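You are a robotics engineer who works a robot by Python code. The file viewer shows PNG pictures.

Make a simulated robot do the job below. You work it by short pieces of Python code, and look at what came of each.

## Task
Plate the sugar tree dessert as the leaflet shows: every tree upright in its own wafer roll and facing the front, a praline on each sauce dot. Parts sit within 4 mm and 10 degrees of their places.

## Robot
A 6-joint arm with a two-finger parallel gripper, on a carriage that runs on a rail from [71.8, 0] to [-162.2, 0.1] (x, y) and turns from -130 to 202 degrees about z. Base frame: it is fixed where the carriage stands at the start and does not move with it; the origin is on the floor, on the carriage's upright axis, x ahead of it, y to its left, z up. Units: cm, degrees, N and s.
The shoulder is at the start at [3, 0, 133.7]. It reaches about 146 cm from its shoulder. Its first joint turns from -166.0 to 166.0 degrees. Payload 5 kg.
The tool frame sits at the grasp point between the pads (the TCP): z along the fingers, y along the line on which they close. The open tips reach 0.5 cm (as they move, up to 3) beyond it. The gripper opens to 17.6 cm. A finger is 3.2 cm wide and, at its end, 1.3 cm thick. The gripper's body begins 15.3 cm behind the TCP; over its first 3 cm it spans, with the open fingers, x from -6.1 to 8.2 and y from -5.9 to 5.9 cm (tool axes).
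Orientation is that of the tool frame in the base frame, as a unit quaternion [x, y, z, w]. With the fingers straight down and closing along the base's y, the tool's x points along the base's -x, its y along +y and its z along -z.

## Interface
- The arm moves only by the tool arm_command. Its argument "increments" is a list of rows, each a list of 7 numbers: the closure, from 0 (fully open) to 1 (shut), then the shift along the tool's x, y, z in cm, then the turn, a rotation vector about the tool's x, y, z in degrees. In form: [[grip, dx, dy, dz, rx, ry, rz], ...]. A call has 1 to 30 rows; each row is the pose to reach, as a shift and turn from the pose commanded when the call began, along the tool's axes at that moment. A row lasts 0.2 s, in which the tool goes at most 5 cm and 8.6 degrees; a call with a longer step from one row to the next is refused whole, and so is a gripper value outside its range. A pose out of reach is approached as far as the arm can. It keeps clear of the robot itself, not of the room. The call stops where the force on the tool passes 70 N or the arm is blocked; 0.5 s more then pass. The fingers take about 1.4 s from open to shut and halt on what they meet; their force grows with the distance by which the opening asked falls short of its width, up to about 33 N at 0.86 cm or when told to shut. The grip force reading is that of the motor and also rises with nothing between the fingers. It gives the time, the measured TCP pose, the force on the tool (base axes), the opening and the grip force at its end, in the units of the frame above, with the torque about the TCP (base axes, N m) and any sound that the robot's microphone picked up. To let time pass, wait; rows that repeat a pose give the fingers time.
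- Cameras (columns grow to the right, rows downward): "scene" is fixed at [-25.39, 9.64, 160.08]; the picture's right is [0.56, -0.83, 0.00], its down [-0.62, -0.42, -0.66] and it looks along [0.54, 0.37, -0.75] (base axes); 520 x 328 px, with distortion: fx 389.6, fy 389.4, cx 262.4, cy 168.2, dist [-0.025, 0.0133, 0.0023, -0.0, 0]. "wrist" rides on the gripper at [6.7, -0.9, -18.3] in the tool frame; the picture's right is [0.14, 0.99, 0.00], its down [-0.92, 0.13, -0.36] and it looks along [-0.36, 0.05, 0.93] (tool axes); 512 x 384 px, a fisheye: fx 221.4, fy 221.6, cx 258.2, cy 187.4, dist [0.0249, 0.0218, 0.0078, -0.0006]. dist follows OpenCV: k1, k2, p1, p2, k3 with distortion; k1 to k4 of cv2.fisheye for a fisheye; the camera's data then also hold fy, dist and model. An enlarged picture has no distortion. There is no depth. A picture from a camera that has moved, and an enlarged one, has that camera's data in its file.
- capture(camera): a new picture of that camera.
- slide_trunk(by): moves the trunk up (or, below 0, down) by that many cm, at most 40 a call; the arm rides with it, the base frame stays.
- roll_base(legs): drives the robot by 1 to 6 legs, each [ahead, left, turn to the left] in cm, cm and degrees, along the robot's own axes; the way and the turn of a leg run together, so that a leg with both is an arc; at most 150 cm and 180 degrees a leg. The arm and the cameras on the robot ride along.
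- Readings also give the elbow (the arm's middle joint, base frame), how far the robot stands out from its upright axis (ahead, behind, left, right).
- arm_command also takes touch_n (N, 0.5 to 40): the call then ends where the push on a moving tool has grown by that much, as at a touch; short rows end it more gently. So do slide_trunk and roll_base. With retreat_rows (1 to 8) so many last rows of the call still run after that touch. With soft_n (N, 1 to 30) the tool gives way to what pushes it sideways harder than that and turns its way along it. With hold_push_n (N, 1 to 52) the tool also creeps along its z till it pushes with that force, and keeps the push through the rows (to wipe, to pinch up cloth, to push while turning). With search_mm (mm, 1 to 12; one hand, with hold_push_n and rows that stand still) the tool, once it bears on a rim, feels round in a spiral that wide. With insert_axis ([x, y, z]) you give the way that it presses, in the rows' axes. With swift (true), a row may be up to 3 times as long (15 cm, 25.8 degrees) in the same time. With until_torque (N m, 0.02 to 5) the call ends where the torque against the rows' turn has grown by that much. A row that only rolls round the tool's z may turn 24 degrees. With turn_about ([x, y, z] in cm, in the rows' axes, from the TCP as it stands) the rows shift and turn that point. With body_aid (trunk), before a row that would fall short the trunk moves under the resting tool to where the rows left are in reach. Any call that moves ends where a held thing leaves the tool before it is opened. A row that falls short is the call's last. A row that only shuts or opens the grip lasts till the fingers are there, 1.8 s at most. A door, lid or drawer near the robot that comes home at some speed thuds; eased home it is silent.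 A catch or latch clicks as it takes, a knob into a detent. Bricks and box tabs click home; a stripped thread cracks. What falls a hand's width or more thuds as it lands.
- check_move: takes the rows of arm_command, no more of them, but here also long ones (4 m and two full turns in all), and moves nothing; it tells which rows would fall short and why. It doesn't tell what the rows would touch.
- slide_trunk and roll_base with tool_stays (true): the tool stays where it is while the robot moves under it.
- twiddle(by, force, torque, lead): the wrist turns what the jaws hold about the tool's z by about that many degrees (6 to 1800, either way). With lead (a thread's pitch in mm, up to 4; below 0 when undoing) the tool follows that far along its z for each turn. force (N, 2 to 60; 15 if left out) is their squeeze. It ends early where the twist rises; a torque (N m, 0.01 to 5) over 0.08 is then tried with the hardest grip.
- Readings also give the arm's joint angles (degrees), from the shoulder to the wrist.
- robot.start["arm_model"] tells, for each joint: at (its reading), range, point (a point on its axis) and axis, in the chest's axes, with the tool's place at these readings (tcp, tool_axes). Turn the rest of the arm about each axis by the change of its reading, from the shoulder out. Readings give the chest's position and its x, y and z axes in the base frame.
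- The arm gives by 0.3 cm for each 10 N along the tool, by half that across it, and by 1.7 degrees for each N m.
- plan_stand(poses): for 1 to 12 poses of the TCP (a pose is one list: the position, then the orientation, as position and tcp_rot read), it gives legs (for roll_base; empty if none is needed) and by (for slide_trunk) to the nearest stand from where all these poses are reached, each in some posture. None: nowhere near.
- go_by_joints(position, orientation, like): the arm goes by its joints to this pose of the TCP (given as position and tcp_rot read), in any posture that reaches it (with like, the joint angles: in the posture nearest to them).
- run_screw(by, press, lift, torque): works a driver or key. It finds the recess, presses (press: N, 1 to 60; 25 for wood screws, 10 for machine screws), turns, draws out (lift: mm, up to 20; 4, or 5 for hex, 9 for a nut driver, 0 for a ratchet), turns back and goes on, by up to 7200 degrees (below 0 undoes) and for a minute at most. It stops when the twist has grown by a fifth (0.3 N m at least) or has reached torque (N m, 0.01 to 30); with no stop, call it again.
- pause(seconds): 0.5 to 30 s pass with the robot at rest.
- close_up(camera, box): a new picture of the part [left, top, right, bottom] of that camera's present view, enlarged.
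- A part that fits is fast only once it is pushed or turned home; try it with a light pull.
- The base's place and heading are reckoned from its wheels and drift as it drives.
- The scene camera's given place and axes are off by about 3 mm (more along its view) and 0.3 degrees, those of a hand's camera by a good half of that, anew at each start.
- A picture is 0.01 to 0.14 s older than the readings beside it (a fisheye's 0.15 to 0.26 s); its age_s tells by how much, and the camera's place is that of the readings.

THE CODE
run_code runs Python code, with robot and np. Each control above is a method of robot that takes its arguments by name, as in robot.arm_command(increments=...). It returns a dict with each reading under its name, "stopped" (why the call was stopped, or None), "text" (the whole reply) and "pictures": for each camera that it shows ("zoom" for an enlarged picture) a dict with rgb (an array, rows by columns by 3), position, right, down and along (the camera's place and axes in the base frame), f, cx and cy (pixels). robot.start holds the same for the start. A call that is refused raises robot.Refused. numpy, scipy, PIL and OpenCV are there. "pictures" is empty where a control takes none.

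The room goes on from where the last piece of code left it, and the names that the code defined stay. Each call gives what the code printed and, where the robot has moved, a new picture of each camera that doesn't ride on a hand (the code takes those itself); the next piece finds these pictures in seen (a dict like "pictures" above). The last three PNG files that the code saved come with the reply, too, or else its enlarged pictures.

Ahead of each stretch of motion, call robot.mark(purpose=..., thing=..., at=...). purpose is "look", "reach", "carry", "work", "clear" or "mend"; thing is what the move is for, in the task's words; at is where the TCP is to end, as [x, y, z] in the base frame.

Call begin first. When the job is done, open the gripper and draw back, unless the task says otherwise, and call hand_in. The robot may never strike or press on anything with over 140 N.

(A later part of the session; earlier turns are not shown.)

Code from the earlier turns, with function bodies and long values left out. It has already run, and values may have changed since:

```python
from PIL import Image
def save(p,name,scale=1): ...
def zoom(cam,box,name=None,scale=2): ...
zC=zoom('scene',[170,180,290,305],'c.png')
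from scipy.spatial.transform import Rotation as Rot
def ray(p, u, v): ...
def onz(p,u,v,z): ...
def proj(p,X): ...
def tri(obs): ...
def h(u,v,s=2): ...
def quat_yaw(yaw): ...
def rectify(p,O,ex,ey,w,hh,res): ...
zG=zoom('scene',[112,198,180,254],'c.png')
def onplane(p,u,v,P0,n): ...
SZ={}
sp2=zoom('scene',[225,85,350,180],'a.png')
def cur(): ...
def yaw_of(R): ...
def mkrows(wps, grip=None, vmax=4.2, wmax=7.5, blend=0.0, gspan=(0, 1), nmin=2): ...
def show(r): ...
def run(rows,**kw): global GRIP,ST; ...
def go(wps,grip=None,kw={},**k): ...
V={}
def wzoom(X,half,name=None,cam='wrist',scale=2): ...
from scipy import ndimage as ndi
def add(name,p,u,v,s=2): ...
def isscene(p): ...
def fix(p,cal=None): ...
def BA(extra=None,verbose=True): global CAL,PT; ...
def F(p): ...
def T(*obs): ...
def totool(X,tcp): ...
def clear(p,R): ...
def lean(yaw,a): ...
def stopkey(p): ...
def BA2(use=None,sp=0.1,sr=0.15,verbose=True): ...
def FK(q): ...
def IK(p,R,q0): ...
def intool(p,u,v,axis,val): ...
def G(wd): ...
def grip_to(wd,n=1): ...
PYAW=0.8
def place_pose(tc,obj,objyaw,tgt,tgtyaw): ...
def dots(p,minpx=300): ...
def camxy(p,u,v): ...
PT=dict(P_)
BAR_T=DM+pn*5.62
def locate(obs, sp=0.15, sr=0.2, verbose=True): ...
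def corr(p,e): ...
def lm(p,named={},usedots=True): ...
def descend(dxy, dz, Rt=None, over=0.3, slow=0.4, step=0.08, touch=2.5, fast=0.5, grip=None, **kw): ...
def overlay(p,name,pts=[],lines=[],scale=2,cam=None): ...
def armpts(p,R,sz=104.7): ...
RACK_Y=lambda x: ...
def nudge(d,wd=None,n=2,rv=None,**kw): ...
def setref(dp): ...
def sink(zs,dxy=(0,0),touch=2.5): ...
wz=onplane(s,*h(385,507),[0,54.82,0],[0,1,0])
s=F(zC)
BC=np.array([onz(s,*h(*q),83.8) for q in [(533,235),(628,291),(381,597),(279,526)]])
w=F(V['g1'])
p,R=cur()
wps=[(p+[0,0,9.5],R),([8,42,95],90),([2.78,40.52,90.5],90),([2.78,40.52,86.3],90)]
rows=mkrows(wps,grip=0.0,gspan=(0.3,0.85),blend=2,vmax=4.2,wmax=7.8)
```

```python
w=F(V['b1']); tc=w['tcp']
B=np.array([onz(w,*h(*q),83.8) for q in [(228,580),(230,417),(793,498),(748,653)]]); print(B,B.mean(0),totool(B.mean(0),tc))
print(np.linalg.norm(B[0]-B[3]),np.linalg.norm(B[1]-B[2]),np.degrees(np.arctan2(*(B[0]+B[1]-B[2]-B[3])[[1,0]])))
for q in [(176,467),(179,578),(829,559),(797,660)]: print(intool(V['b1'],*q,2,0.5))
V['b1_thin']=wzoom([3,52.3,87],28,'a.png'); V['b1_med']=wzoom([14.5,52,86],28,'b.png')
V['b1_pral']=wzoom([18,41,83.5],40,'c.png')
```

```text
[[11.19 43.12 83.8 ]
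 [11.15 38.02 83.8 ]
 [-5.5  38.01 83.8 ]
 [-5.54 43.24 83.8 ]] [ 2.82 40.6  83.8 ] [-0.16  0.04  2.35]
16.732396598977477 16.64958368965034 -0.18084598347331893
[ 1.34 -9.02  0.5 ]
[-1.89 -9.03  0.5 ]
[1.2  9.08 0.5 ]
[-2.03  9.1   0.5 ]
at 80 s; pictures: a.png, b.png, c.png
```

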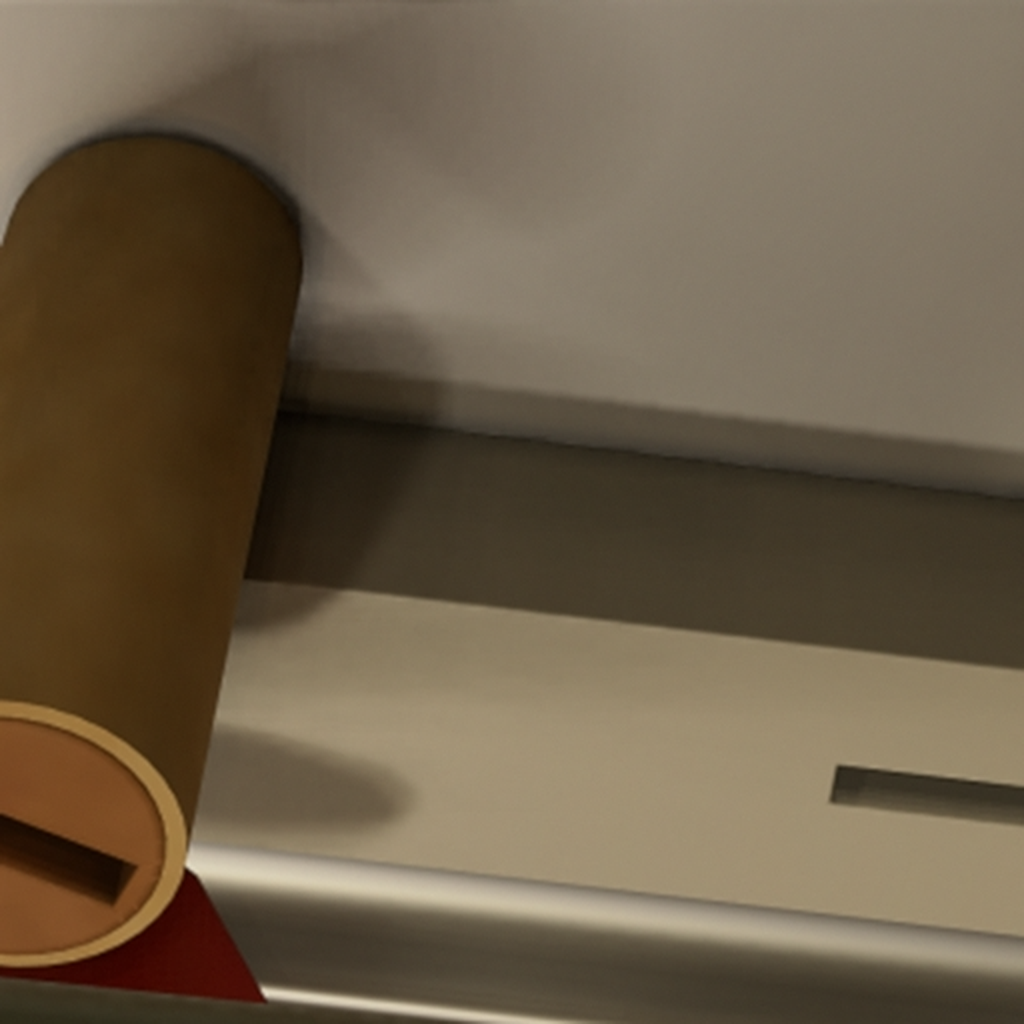

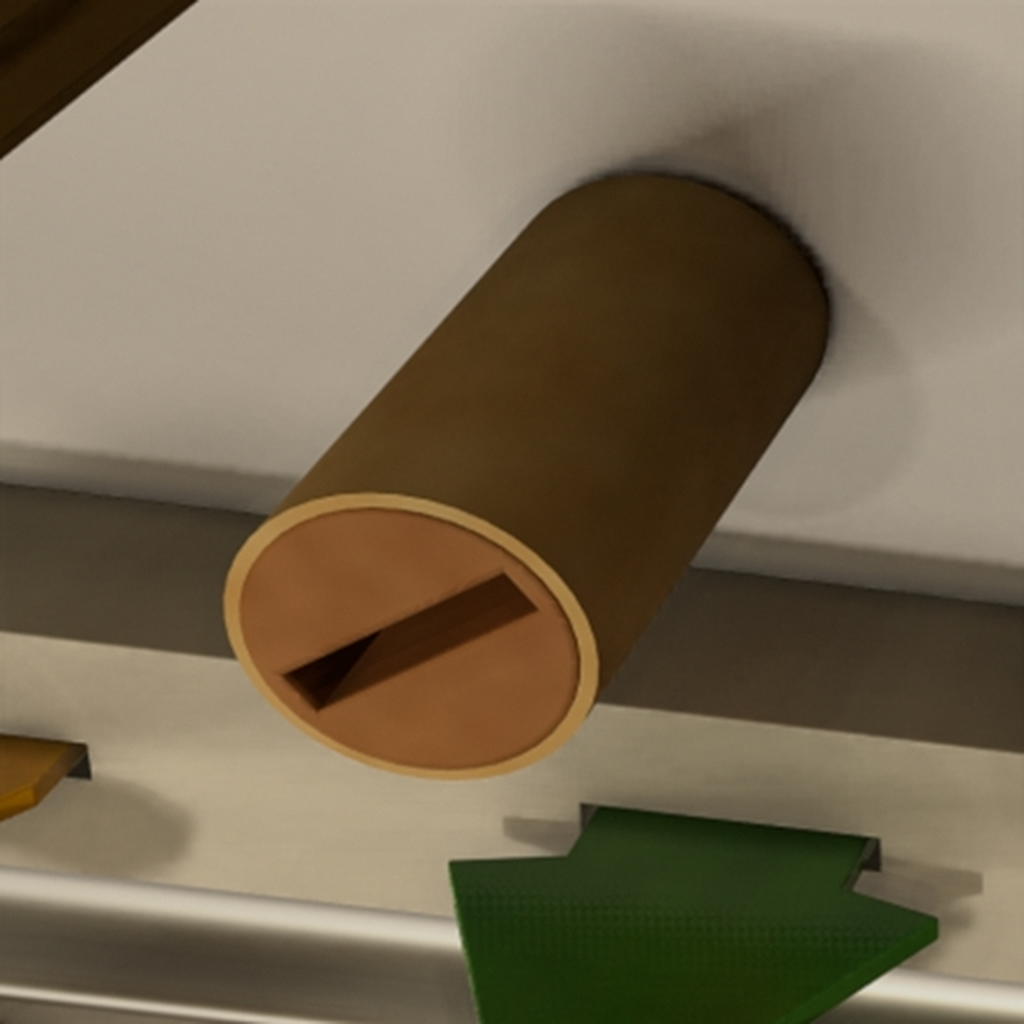

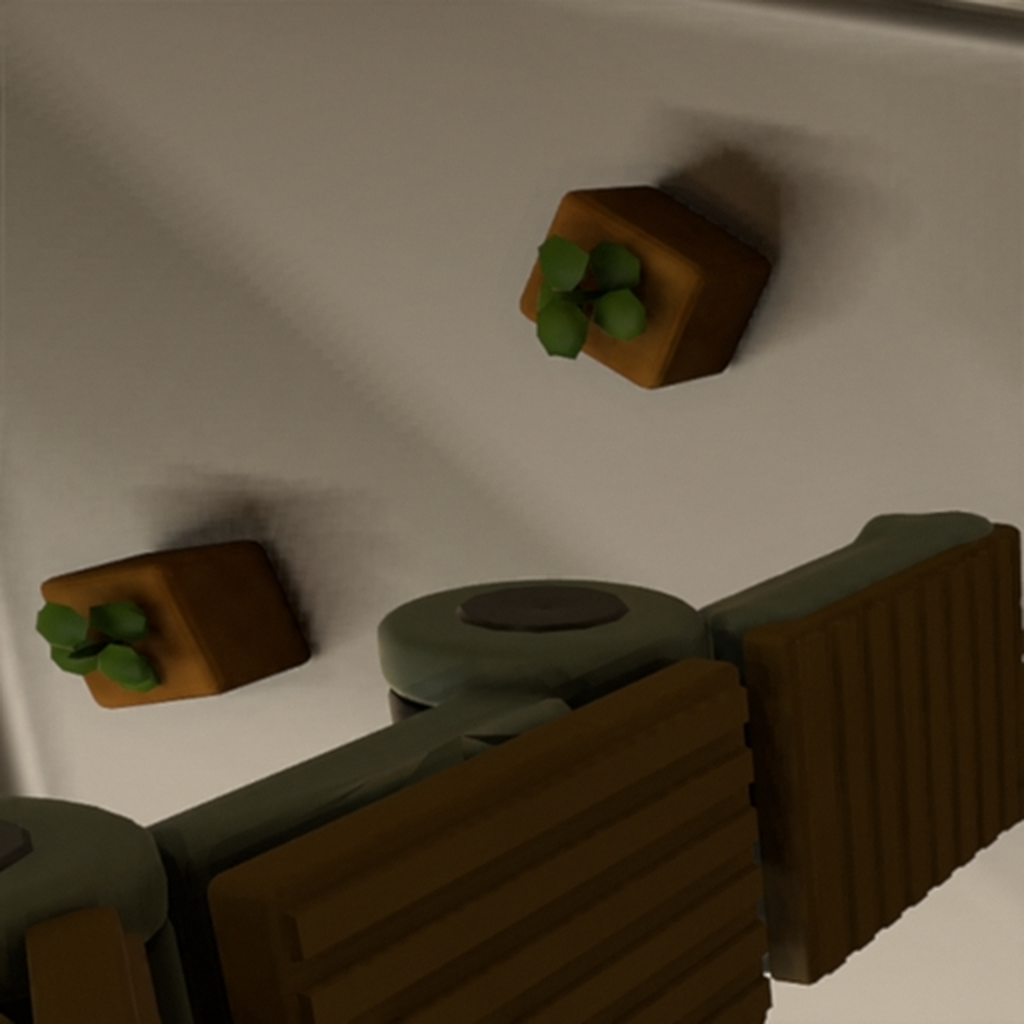

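```python
V['b1_s']=wzoom([-6,40.5,85.5],24,'a.png',cam='scene')
V['b1_f']=wzoom([-6.2,40.5,85.3],32,'b.png')
```

```text
at 80 s; pictures: a.png, b.png
```

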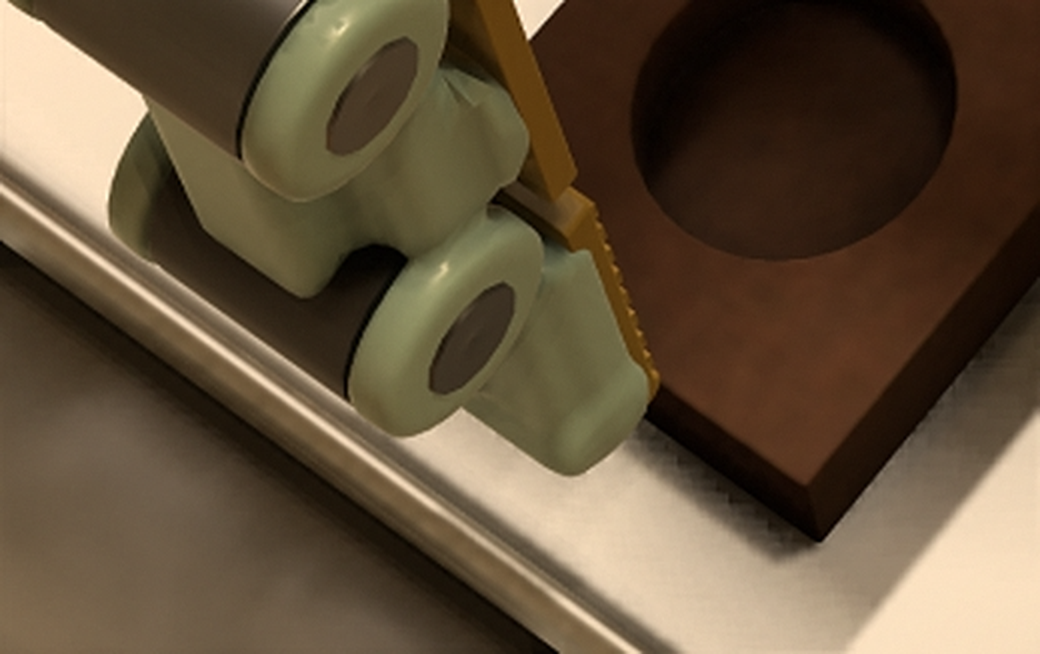

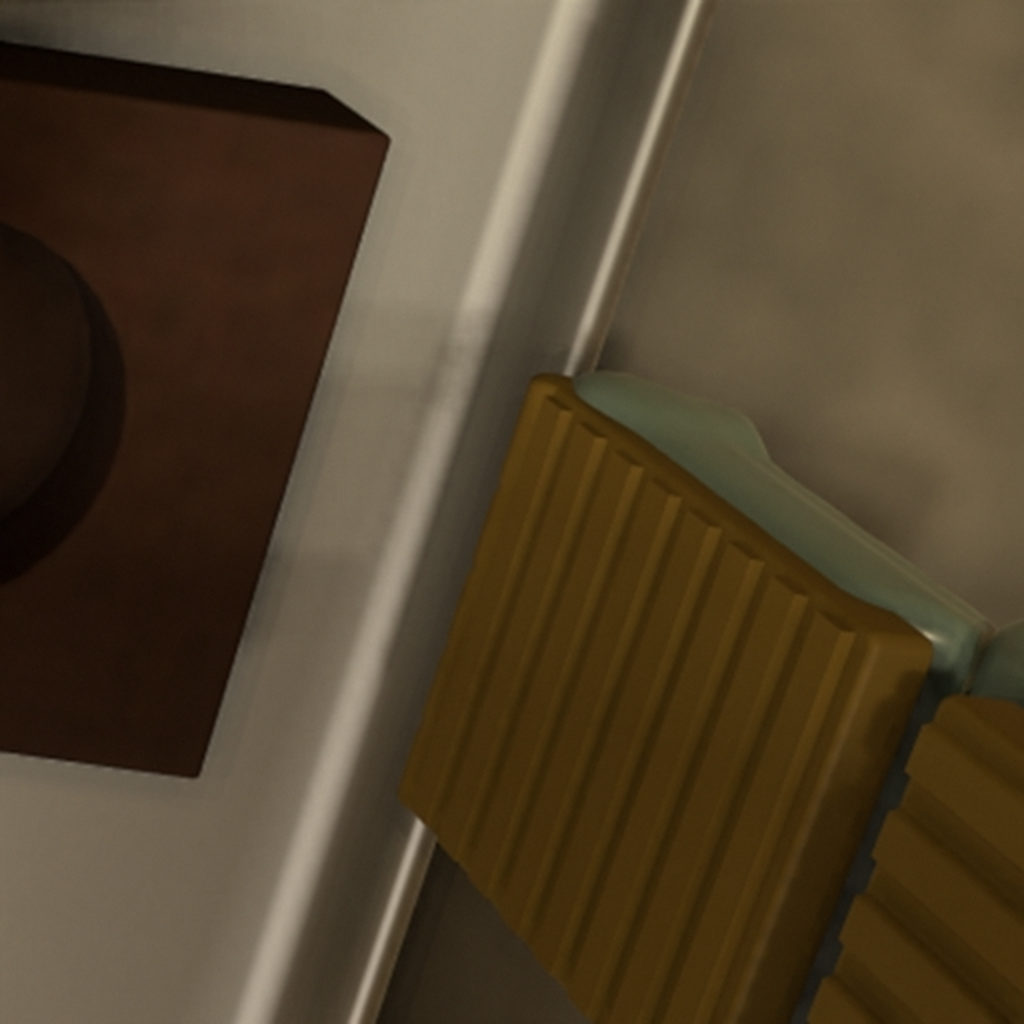

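```python
s=F(V['b1_s'])
PT['bFL']=onz(s,*h(806,486),83.8); PT['bBL']=np.array([-5.53,43.11,83.8]); print(PT['bFL'],onplane(s,*h(821,543),PT['bFL'],[0,1,0]))
e=locate(lm(V['b1'],dict(bBR=(228,580),bFR=(230,417),bFL=(793,498),bBL=(748,653)),usedots=False)+lm(V['b1_f'],dict(bFL=(390,137),bBL=(199,778)),usedots=False))
w=corr(V['b1_f'],e)
for a,b in [((531,380),(660,384)),((325,90),(821,543)),((390,137),(806,486))]: print(tri([(w,*h(*a)),(s,*h(*b))]))
print(tri([(corr(V['b1'],e),*h(995,631)),(s,*h(472,338))]))
```

```text
[-5.5 38.  83.8] [-5.5  38.   82.49]
locate [-0.1   0.06 -0.19 -0.14 -0.12  0.16] res mm [0.36 0.87 0.49 0.14 0.39 0.43]
(array([-6.05, 39.02, 85.8 ]), [0.012, 0.012])
(array([-5.51, 37.98, 82.51]), [0.014, 0.014])
(array([-5.51, 37.98, 83.84]), [0.007, 0.007])
(array([-7.84, 38.87, 90.25]), [0.016, 0.016])
at 80 s; pictures: none, as the robot has not moved
```

```python
r=nudge([0,0.03,-2.45],wd=17.3,n=6,rv=[0.0,0.0,-0.45],touch_n=5)
if not r['stopped']: r=grip_to(16.12,2)
V['b2']=wzoom([2.78,40.52,84],125,'a.png')
V['b2_s']=wzoom([-4,40.5,84.5],30,'b.png',cam='scene')
```

```text
t 81.3 pos [2.79, 40.7, 83.67] yaw 89.76 tilt [ 0.16 -0.16] F [0.3, 0.6, 0.5] T [-0.01, 0.01, 0.0] w 17.27 gf 0.0 j [-34.9, 39.1, 0.0, 104.7, 0.1, 36.5, 60.0] trunk [-1.4, 33.6] stopped None
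  > joints allow a turn about the tool's z of: [110.0, -230.0]
t 82.3 pos [2.78, 40.7, 83.7] yaw 89.76 tilt [ 0.16 -0.16] F [-0.1, -0.6, -0.1] T [0.0, -0.05, 0.01] w 16.63 gf 14.5 j [-34.9, 39.1, 0.0, 104.7, 0.2, 36.5, 60.0] trunk [-1.4, 33.6] stopped None
  > mean force: [-0.07, 0.02, 0.29]
  > joints allow a turn about the tool's z of: [110.0, -230.0]
at 82 s; pictures: scene, a.png, b.png
```

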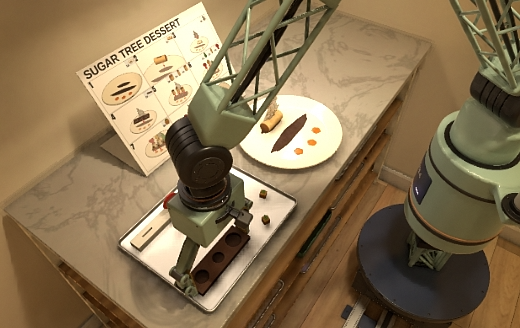

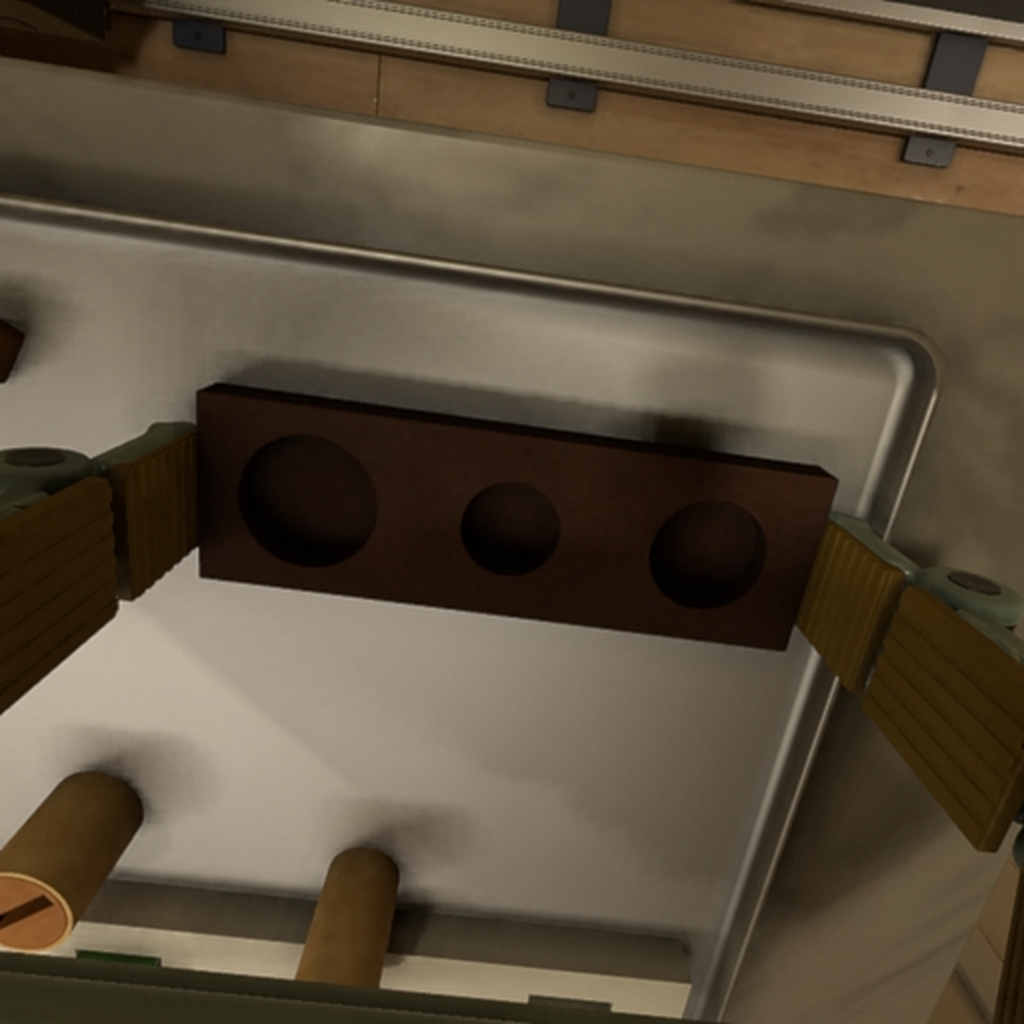

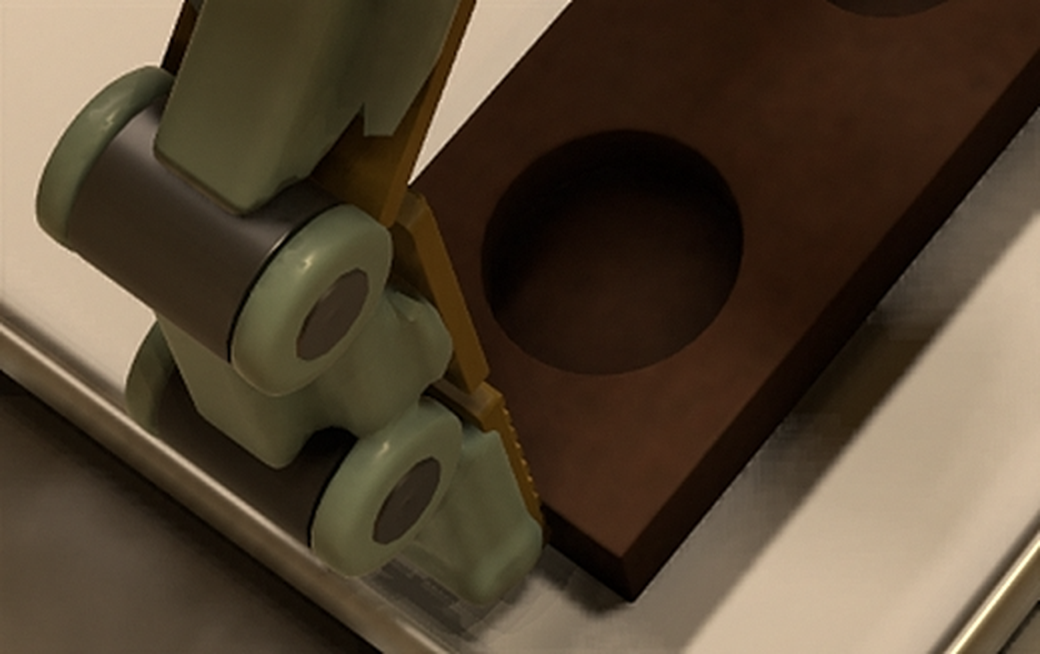

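```python
e=locate(lm(V['b2'],dict(bBR=(200,577),bFR=(197,391),bFL=(838,479),bBL=(785,650)),usedots=False))
setref(e[:3]); p,R=cur(); print(p)
bar_c=(PT['bBR']+PT['bFR']+PT['bFL']+PT['bBL'])/4; bar_yaw=np.degrees(np.arctan2(*(PT['bBR']+PT['bFR']-PT['bFL']-PT['bBL'])[[1,0]])); print(bar_c,bar_yaw)
Pp,Rp=place_pose((p,R),bar_c,bar_yaw,[BAR_T[0],BAR_T[1],83.17+1.3],PYAW); print(Pp,yaw_of(Rp))
wps=[(p+[0,0,5],R),([28,43.5,88.6],Rp),(Pp+[0,-0.2,4.2],Rp),(Pp+[0,0,1.3],Rp)]
rows=mkrows(wps,blend=3,vmax=3.6); print(len(rows),robot.check_move(increments=rows)['text'])
robot.mark(purpose='carry',thing='chocolate bar',at=[float(x) for x in Pp])
r=run(rows)
V['b3']=wzoom(BAR_T+[0,-2,1],125,'a.png')
V['b3_s']=wzoom(BAR_T+[0,-1,2],42,'b.png',cam='scene')
```

```text
locate [ 0.07 -0.01 -0.   -0.08  0.04  0.07] res mm [0.2  0.79 0.18 0.26]
[ 2.85 40.69 83.7 ]
[ 2.76 40.54 83.8 ] -0.09479393994246363
[45.38 48.76 84.36] 90.65207292749167
16 every row is in reach
t 86.0 pos [45.33, 48.61, 85.8] yaw 90.49 tilt [ 0.24 -0.08] F [0.2, 0.5, -0.9] T [0.04, -0.04, 0.01] w 16.63 gf 14.5 j [-1.9, 24.8, 0.0, 135.4, -0.7, 20.1, 27.0] trunk [-1.4, 33.6] stopped None
  > joints allow a turn about the tool's z of: [140.0, -200.0]
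at 86 s; pictures: scene, a.png, b.png
```

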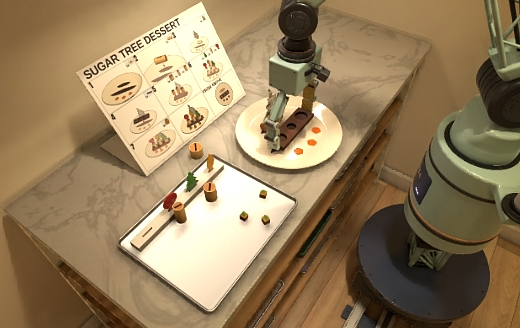

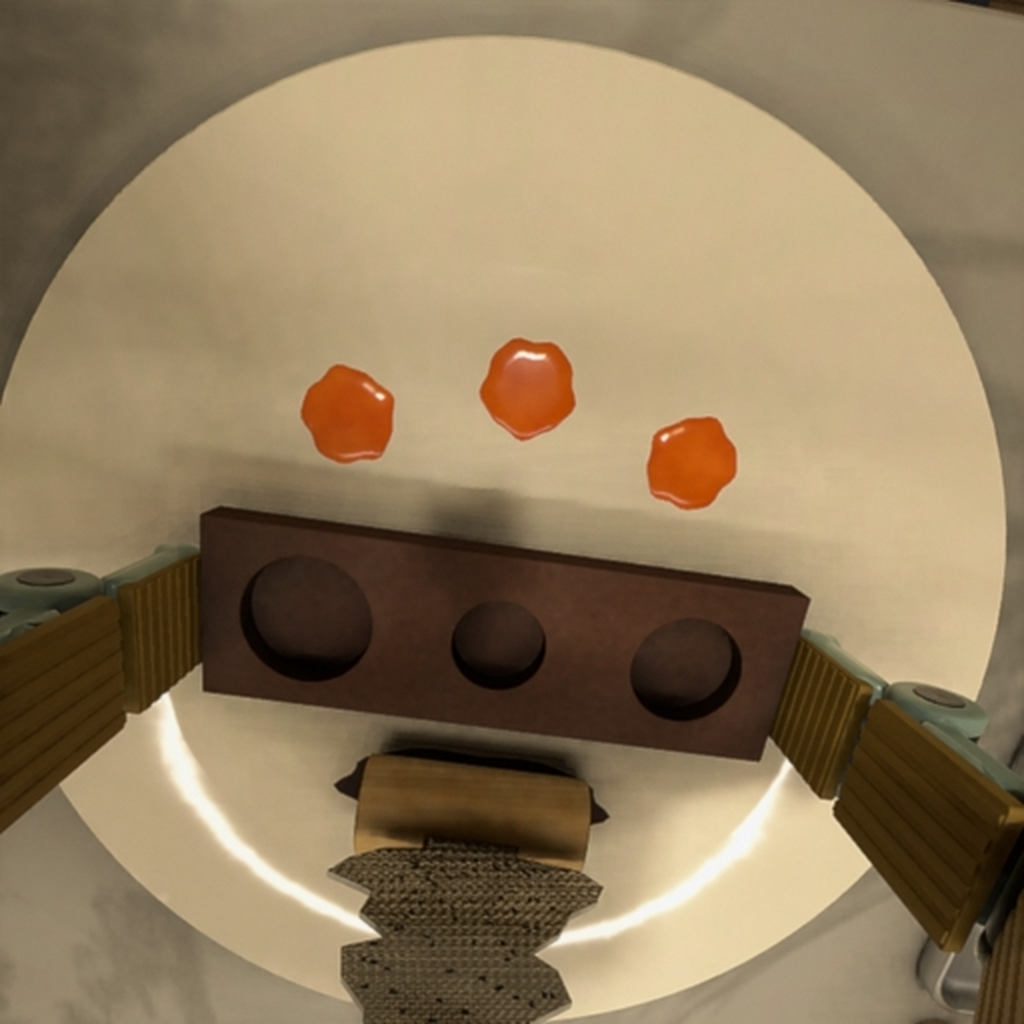

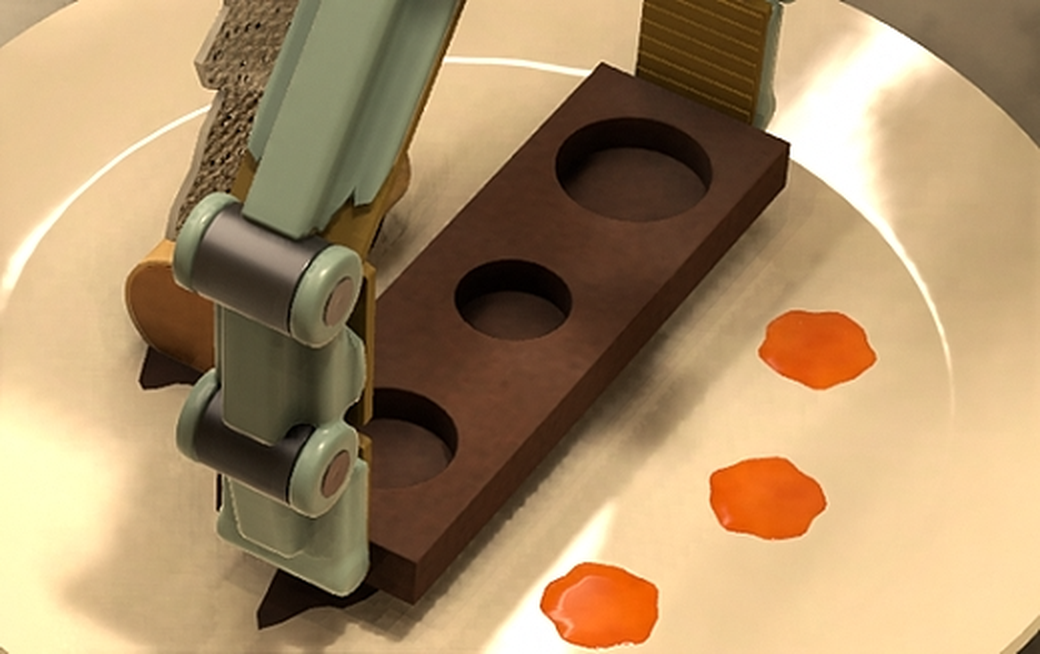

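```python
e=locate(lm(V['b3'],dict(ShortL=(609,816),ShortR=(334,785))))
w=corr(V['b3'],e); s=F(V['b3_s'])
Cs=[tri([(w,*h(*a)),(s,*h(*b))]) for a,b in [((202,690),(604,62)),((200,515),(790,144)),((809,599),(416,562))]]
for c in Cs: print(c)
zt_=np.mean([c[0][2] for c in Cs])
B=np.array([onz(w,*h(*q),zt_) for q in [(202,690),(200,515),(809,599),(760,760)]]); print(B,B.mean(0),BAR_T,np.degrees(np.arctan2(*(B[0]+B[1]-B[2]-B[3])[[1,0]])))
Image.fromarray(rectify(w,np.array([33,38,83.2]),np.array([1.,0,0]),np.array([0,1.,0]),25,20,0.02)).save('a.png')
# plate rim circle
pts=[(500,36),(250,100),(100,235),(10,380),(750,100),(900,235),(985,400),(1006,530),(870,875),(700,990),(150,905),(300,995),(60,790)]
for zr_ in (84.2,84.5,84.8):
    Pr=np.array([onz(w,*h(*q),zr_)[:2] for q in pts]); A=np.c_[2*Pr,np.ones(len(Pr))]; sol=np.linalg.lstsq(A,(Pr**2).sum(1),rcond=None)[0]
    print(zr_,sol[:2],np.sqrt(sol[2]+sol[0]**2+sol[1]**2))
```

```text
locate [ 0.1   0.   -0.04 -0.05  0.11  0.07] res mm [0.2  0.39 0.19 0.05 0.05]
(array([53.47, 50.96, 85.91]), [0.005, 0.005])
(array([53.52, 45.91, 85.8 ]), [0.02, 0.02])
(array([37.01, 45.79, 85.79]), [0.01, 0.01])
[[53.5  51.   85.83]
 [53.5  45.92 85.83]
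 [37.03 45.79 85.83]
 [36.95 50.85 85.83]] [45.25 48.39 85.83] [45.3  48.62 83.2 ] 0.4926853733335829
84.2 [45.19 49.66] 15.374277878285149
84.5 [45.21 49.54] 15.141044347446345
84.8 [45.22 49.42] 14.907810816607649
at 86 s; pictures: a.png
```

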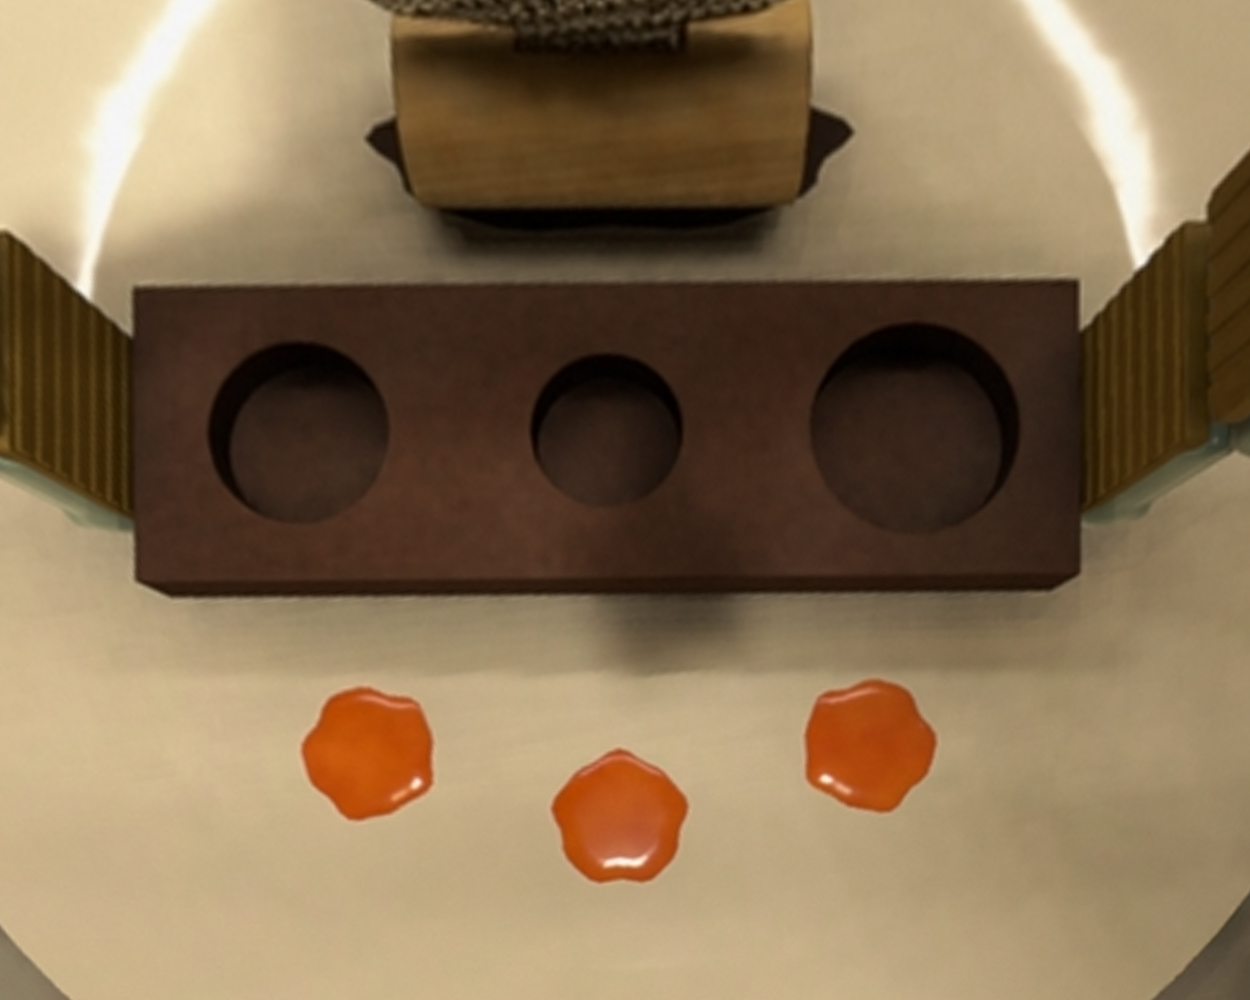

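```python
im=rectify(F(SZ['plate']),np.array([33,38,83.2]),np.array([1.,0,0]),np.array([0,1.,0]),25,22,0.02)
m=(im[...,0]<110)&(im[...,0]>20); lab,n=ndi.label(ndi.binary_opening(m,iterations=3))
for i in range(1,n+1):
    ys,xs=np.nonzero(lab==i)
    if len(xs)>20000: print(33+xs.mean()*0.02,38+(im.shape[0]-1-ys.mean())*0.02,len(xs))
ps=[(520,69),(300,112),(200,195),(165,310),(750,115),(860,215),(893,330),(835,470),(690,555),(540,571),(350,530),(220,432)]
for zr_ in (84.4,84.8,85.2,85.6):
    out=[]
    for cam,P in ((w,pts),(F(sp2),ps)):
        Pr=np.array([onz(cam,*h(*q),zr_)[:2] for q in P]); A=np.c_[2*Pr,np.ones(len(Pr))]; sol=np.linalg.lstsq(A,(Pr**2).sum(1),rcond=None)[0]
        out+=[sol[0],sol[1],np.sqrt(sol[2]+sol[0]**2+sol[1]**2)]
    print(zr_,np.array(out))
```

```text
45.17543260542804 54.986309300636705 59211
45.263340098125084 48.59175535664694 140433
84.4 [45.2  49.58 15.22 45.75 49.37 15.12]
84.8 [45.22 49.42 14.91 45.37 49.16 15.04]
85.2 [45.23 49.26 14.6  45.   48.95 14.96]
85.6 [45.25 49.09 14.29 44.62 48.74 14.88]
at 86 s; pictures: none, as the robot has not moved
```

```python
p,R=cur()
r=descend([0.04,0.21],1.36,Rt=Rot.from_euler('z',0.3,degrees=True)*R,fast=0.35,slow=0.3)
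V['b4']=wzoom(BAR_T+[0,-2,1],125,'a.png')
V['b4_s']=wzoom(BAR_T+[0,-1,2],42,'b.png',cam='scene')
```

```text
t 88.2 pos [45.36, 48.76, 84.54] yaw 91.14 tilt [ 0.25 -0.24] F [0.0, -0.2, 0.2] T [0.0, 0.05, -0.01] w 16.63 gf 14.1 j [-1.5, 26.2, 0.0, 135.6, -0.2, 18.5, 25.7] trunk [-1.4, 33.6] stopped stopped in row 9: the force on the tool changed by as much as was asked; the commanded pose now lies on the row's line, as far along as the tool got
  > joints allow a turn about the tool's z of: [140.0, -200.0]
  > stopped in row 9: the force on the tool changed by as much as was asked; the commanded pose now lies on the row's line, as far along as the tool got
at 88 s; pictures: scene, a.png, b.png
```

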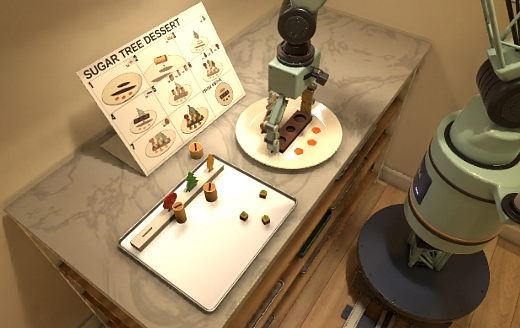

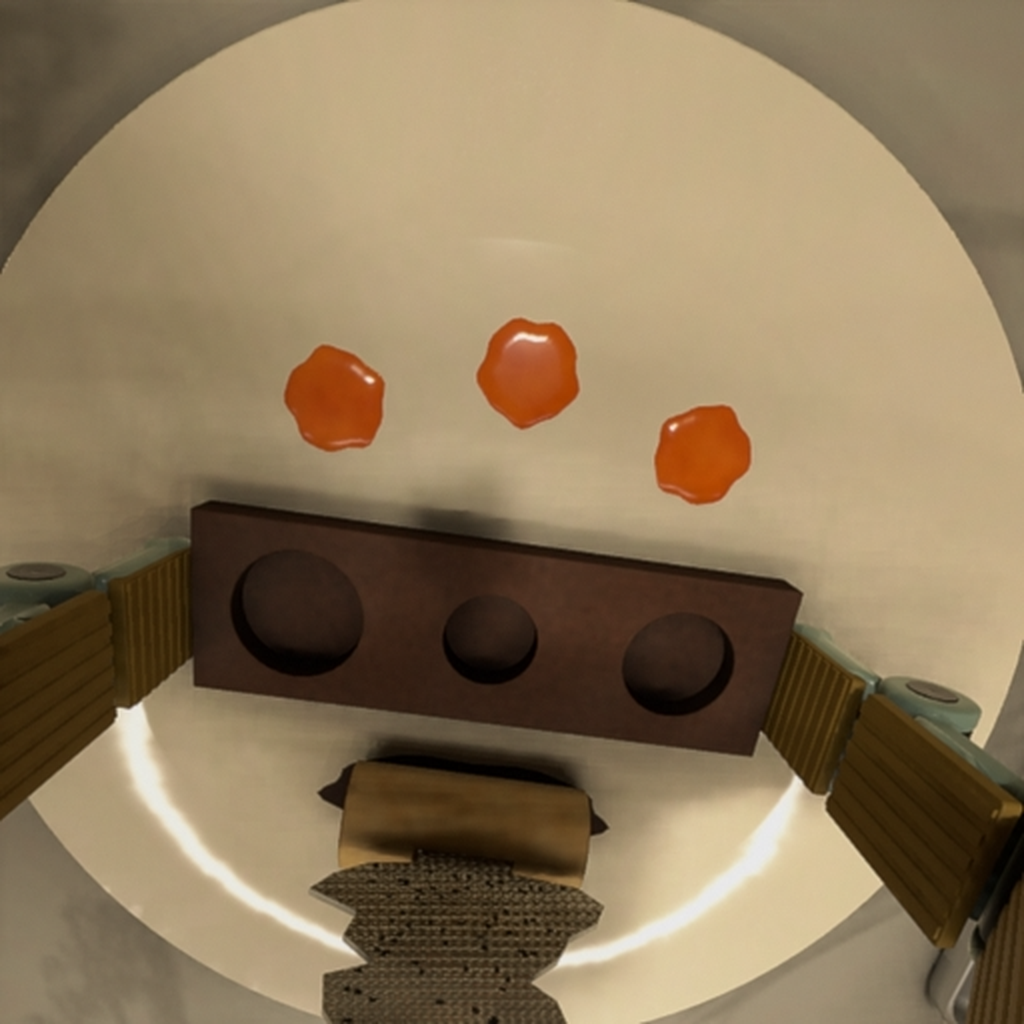

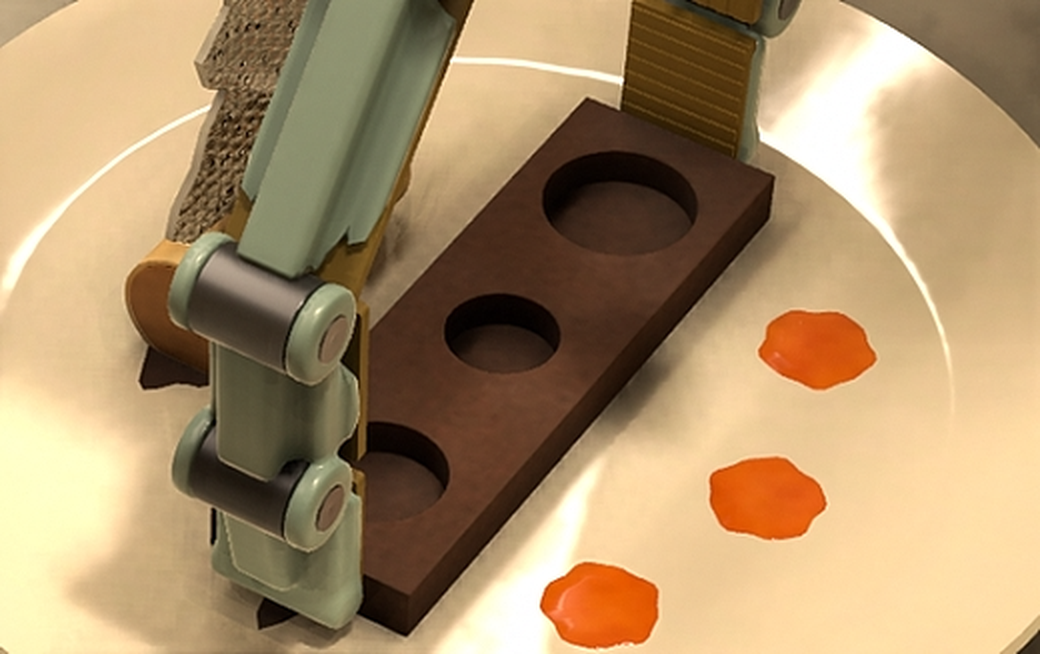

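```python
e=locate(lm(V['b4'],dict(ShortL=(608,827),ShortR=(318,793))))
w=corr(V['b4'],e); s=F(V['b4_s'])
Cs=[tri([(w,*h(*a)),(s,*h(*b))]) for a,b in [((194,685),(587,98)),((192,509),(774,177)),((802,593),(409,596))]]
for c in Cs: print(c)
zt_=np.mean([c[0][2] for c in Cs])
B=np.array([onz(w,*h(*q),zt_) for q in [(194,685),(192,509),(802,593),(752,755)]]); print(B.mean(0),BAR_T,np.degrees(np.arctan2(*(B[0]+B[1]-B[2]-B[3])[[1,0]])))
print(onplane(s,*h(406,635),Cs[2][0],[0,1,0]))
e3=np.array([0.02,0.11,-0.05,-0.04,-0.21,0.01]); eb1=np.array([-0.1,0.06,-0.19,-0.14,-0.12,0.16])
print('med',[tri([(corr(V['b1_med'],eb1),*h(*a)),(F(SZ['green']),*h(*b))]) for a,b in [((281,676),(703,316)),((319,712),(678,316)),((540,607),(671,419)),((504,570),(697,419))]])
save(V['p3_fat'],'a.png',2); save(V['p3_thin'],'b.png',2)
print([clear([24.3,65,z],quat_yaw(42)) for z in (86,90,92,95)])
```

```text
locate [ 0.1   0.02 -0.04  0.07  0.13  0.  ] res mm [0.29 0.46 0.05 0.06 0.09]
(array([53.55, 51.36, 84.53]), [0.002, 0.002])
(array([53.59, 46.23, 84.57]), [0.013, 0.013])
(array([37.11, 45.96, 84.54]), [0.01, 0.01])
[45.31 48.66 84.55] [45.3  48.62 83.2 ] 0.9602251523290518
[37.1  45.96 83.3 ]
med [(array([16.02, 53.22, 86.88]), [0.006, 0.006]), (array([15.78, 53.6 , 86.85]), [0.003, 0.003]), (array([13.95, 52.26, 86.79]), [0.014, 0.014]), (array([14.18, 51.85, 86.85]), [0.012, 0.012])]
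[(np.float64(11.2), np.float64(77.6)), (np.float64(9.6), np.float64(78.5)), (np.float64(8.6), np.float64(79.0)), (np.float64(7.0), np.float64(79.8))]
at 88 s; pictures: a.png, b.png
```

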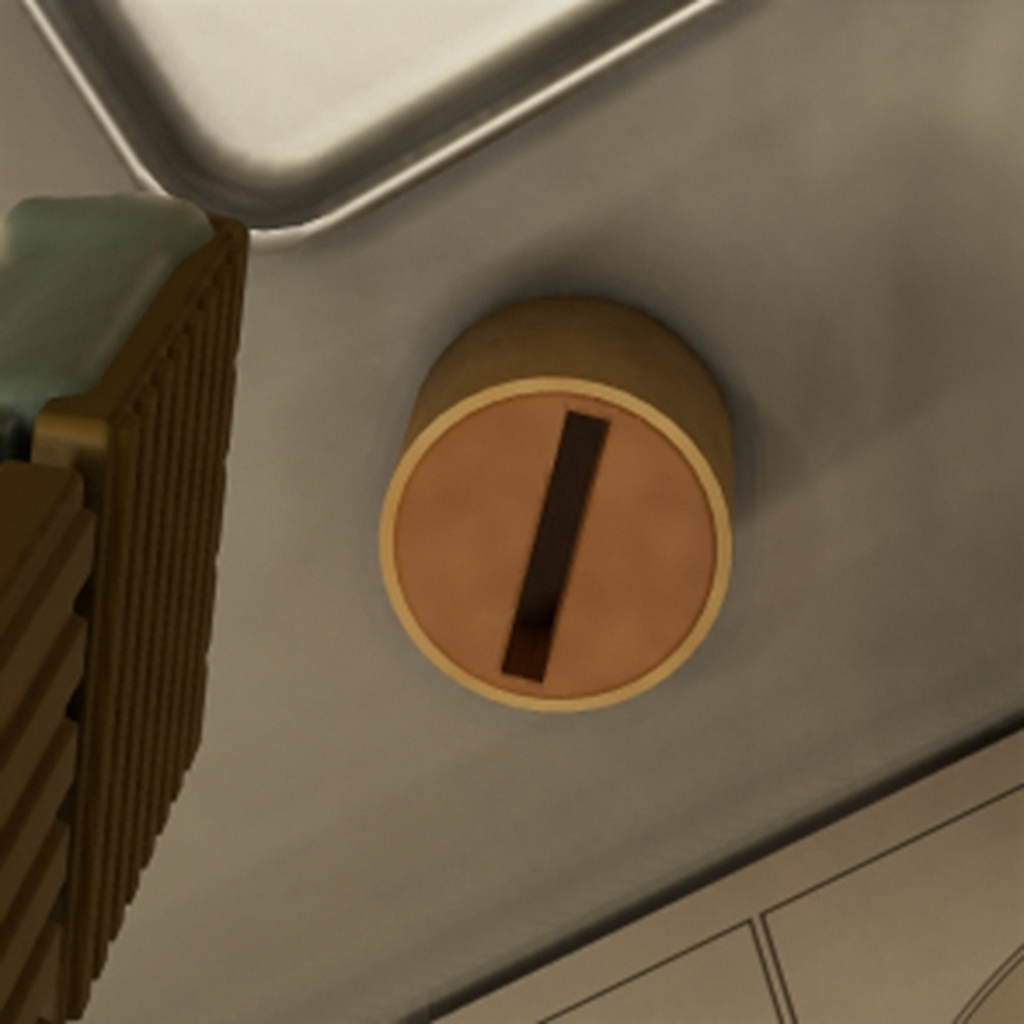

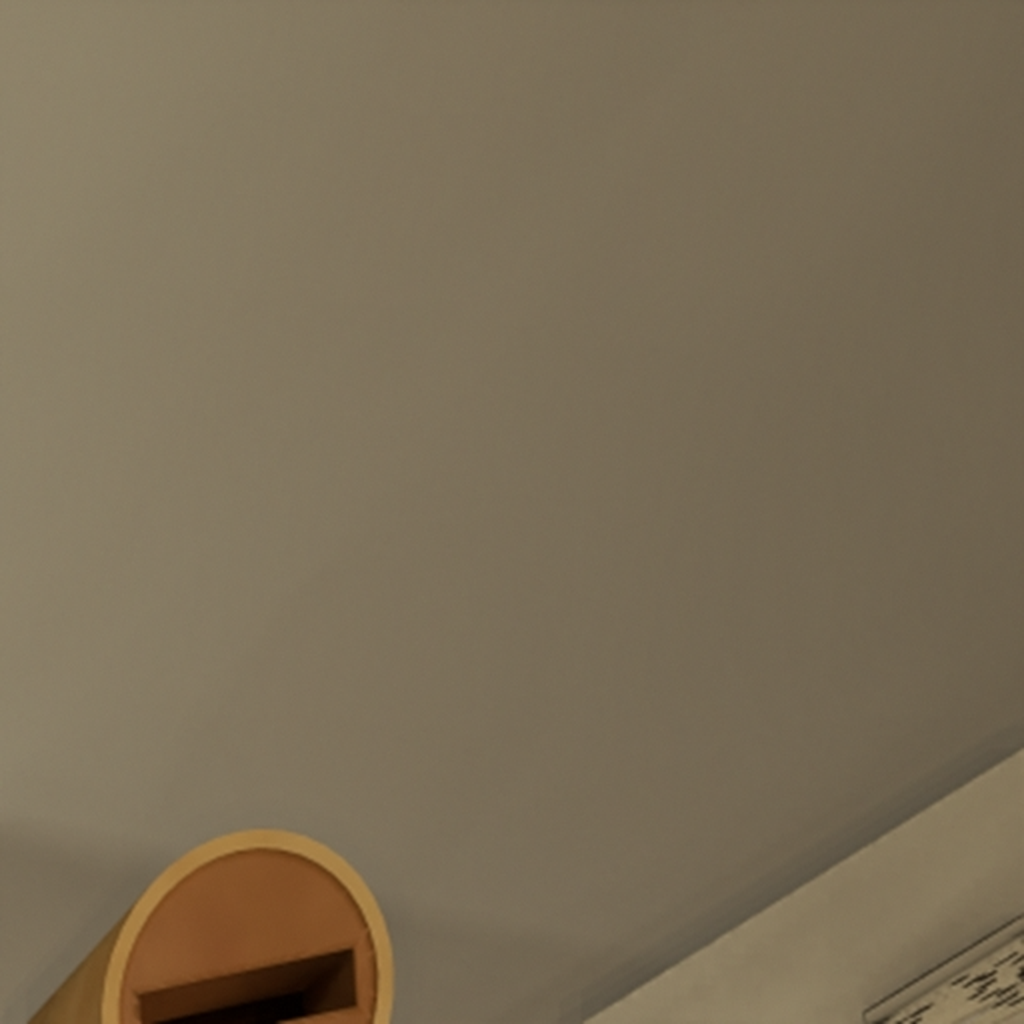

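```python
def slotinfo(P):
    # corners: end A (two), end B (two)
    P=np.array(P); c=P.mean(0); d=(P[2]+P[3]-P[0]-P[1])/2; a=np.degrees(np.arctan2(d[1],d[0])); return c,a,np.linalg.norm(d[:2])
fat=[tri([(corr(V['p3_fat'],e3),*h(*a)),(F(SZ['orange']),*h(*b))]) for a,b in [((568,408),(350,254)),((611,419),(323,257)),((542,684),(311,133)),((500,673),(338,131))]]
print(fat); FAT=slotinfo([x[0] for x in fat]); print(FAT)
thin=[tri([(corr(V['p3_rackL'],e3),*h(*a)),(F(zG),*h(*b))]) for a,b in [((270,612),(856,122)),((272,638),(846,105)),((175,659),(931,62)),((172,633),(942,78))]]
print(thin); THIN=slotinfo([x[0] for x in thin]); print(THIN)
MED=slotinfo([[13.95,52.26,86.85],[14.18,51.85,86.85],[16.02,53.22,86.85],[15.78,53.6,86.85]]); print(MED)
robot.mark(purpose='clear',thing='chocolate bar',at=[45.3,48.6,90])
r=grip_to(17.55)
p,R=cur()
fc=FAT[0]
wps=[(p+[0,-0.3,5.5],R),([31,50,92],65),([28.5,60.5,92],FAT[1]),([fc[0],fc[1],91.5],FAT[1]),([fc[0],fc[1],89.8],FAT[1])]
print([clear(w_[0],w_[1] if isinstance(w_[1],Rot) else quat_yaw(w_[1])) for w_ in wps])
rows=mkrows(wps,grip=G(4.9),gspan=(0.25,0.7),blend=3,vmax=3.6); print(len(rows),robot.check_move(increments=rows)['text'])
robot.mark(purpose='reach',thing='fat wafer roll',at=[float(fc[0]),float(fc[1]),86.6])
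r=run(rows)
V['f1']=wzoom(fc,50,'a.png')
SZ['bar_placed']=wzoom(BAR_T+[0,0,1],40,'b.png',cam='scene')
```

```text
[(array([23.32, 64.3 , 85.39]), [0.016, 0.016]), (array([23.01, 64.6 , 85.4 ]), [0.017, 0.017]), (array([25.03, 66.63, 85.41]), [0.013, 0.013]), (array([25.35, 66.33, 85.37]), [0.011, 0.011])]
(array([24.17, 65.46, 85.39]), np.float64(45.00559254404925), np.float64(2.865759466690402))
[(array([ 5.07, 54.54, 88.06]), [0.029, 0.029]), (array([ 5.22, 54.95, 88.12]), [0.023, 0.023]), (array([ 6.93, 54.33, 88.08]), [0.009, 0.009]), (array([ 6.79, 53.91, 88.04]), [0.012, 0.012])]
(array([ 6.  , 54.43, 88.07]), np.float64(-19.979989454853303), np.float64(1.8271468061106113))
(array([14.98, 52.73, 86.85]), np.float64(36.442887466933506), np.float64(2.2810633485284857))
t 89.0 pos [45.36, 48.76, 84.54] yaw 91.14 tilt [ 0.25 -0.24] F [0.2, 1.1, 0.1] T [0.01, 0.0, 0.0] w 17.5 gf 0.1 j [-1.5, 26.2, 0.0, 135.6, -0.3, 18.5, 25.7] trunk [-1.4, 33.6] stopped None
  > mean force: [-0.23, 0.49, 0.06]
  > joints allow a turn about the tool's z of: [140.0, -200.0]
[(np.float64(22.3), np.float64(54.7)), (np.float64(20.4), np.float64(63.6)), (np.float64(11.8), np.float64(73.1)), (np.float64(8.5), np.float64(79.3)), (np.float64(9.3), np.float64(78.9))]
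13 every row is in reach
t 92.1 pos [24.23, 65.5, 89.65] yaw 44.67 tilt [ 0.04 -0.11] F [-0.6, -0.1, -0.3] T [0.05, 0.02, -0.02] w 4.94 gf 0.1 j [-10.1, 36.0, 0.0, 101.6, -0.1, 42.5, 80.5] trunk [-1.4, 33.6] stopped None
  > joints allow a turn about the tool's z of: [90.0, -250.0]
at 92 s; pictures: scene, a.png, b.png
```

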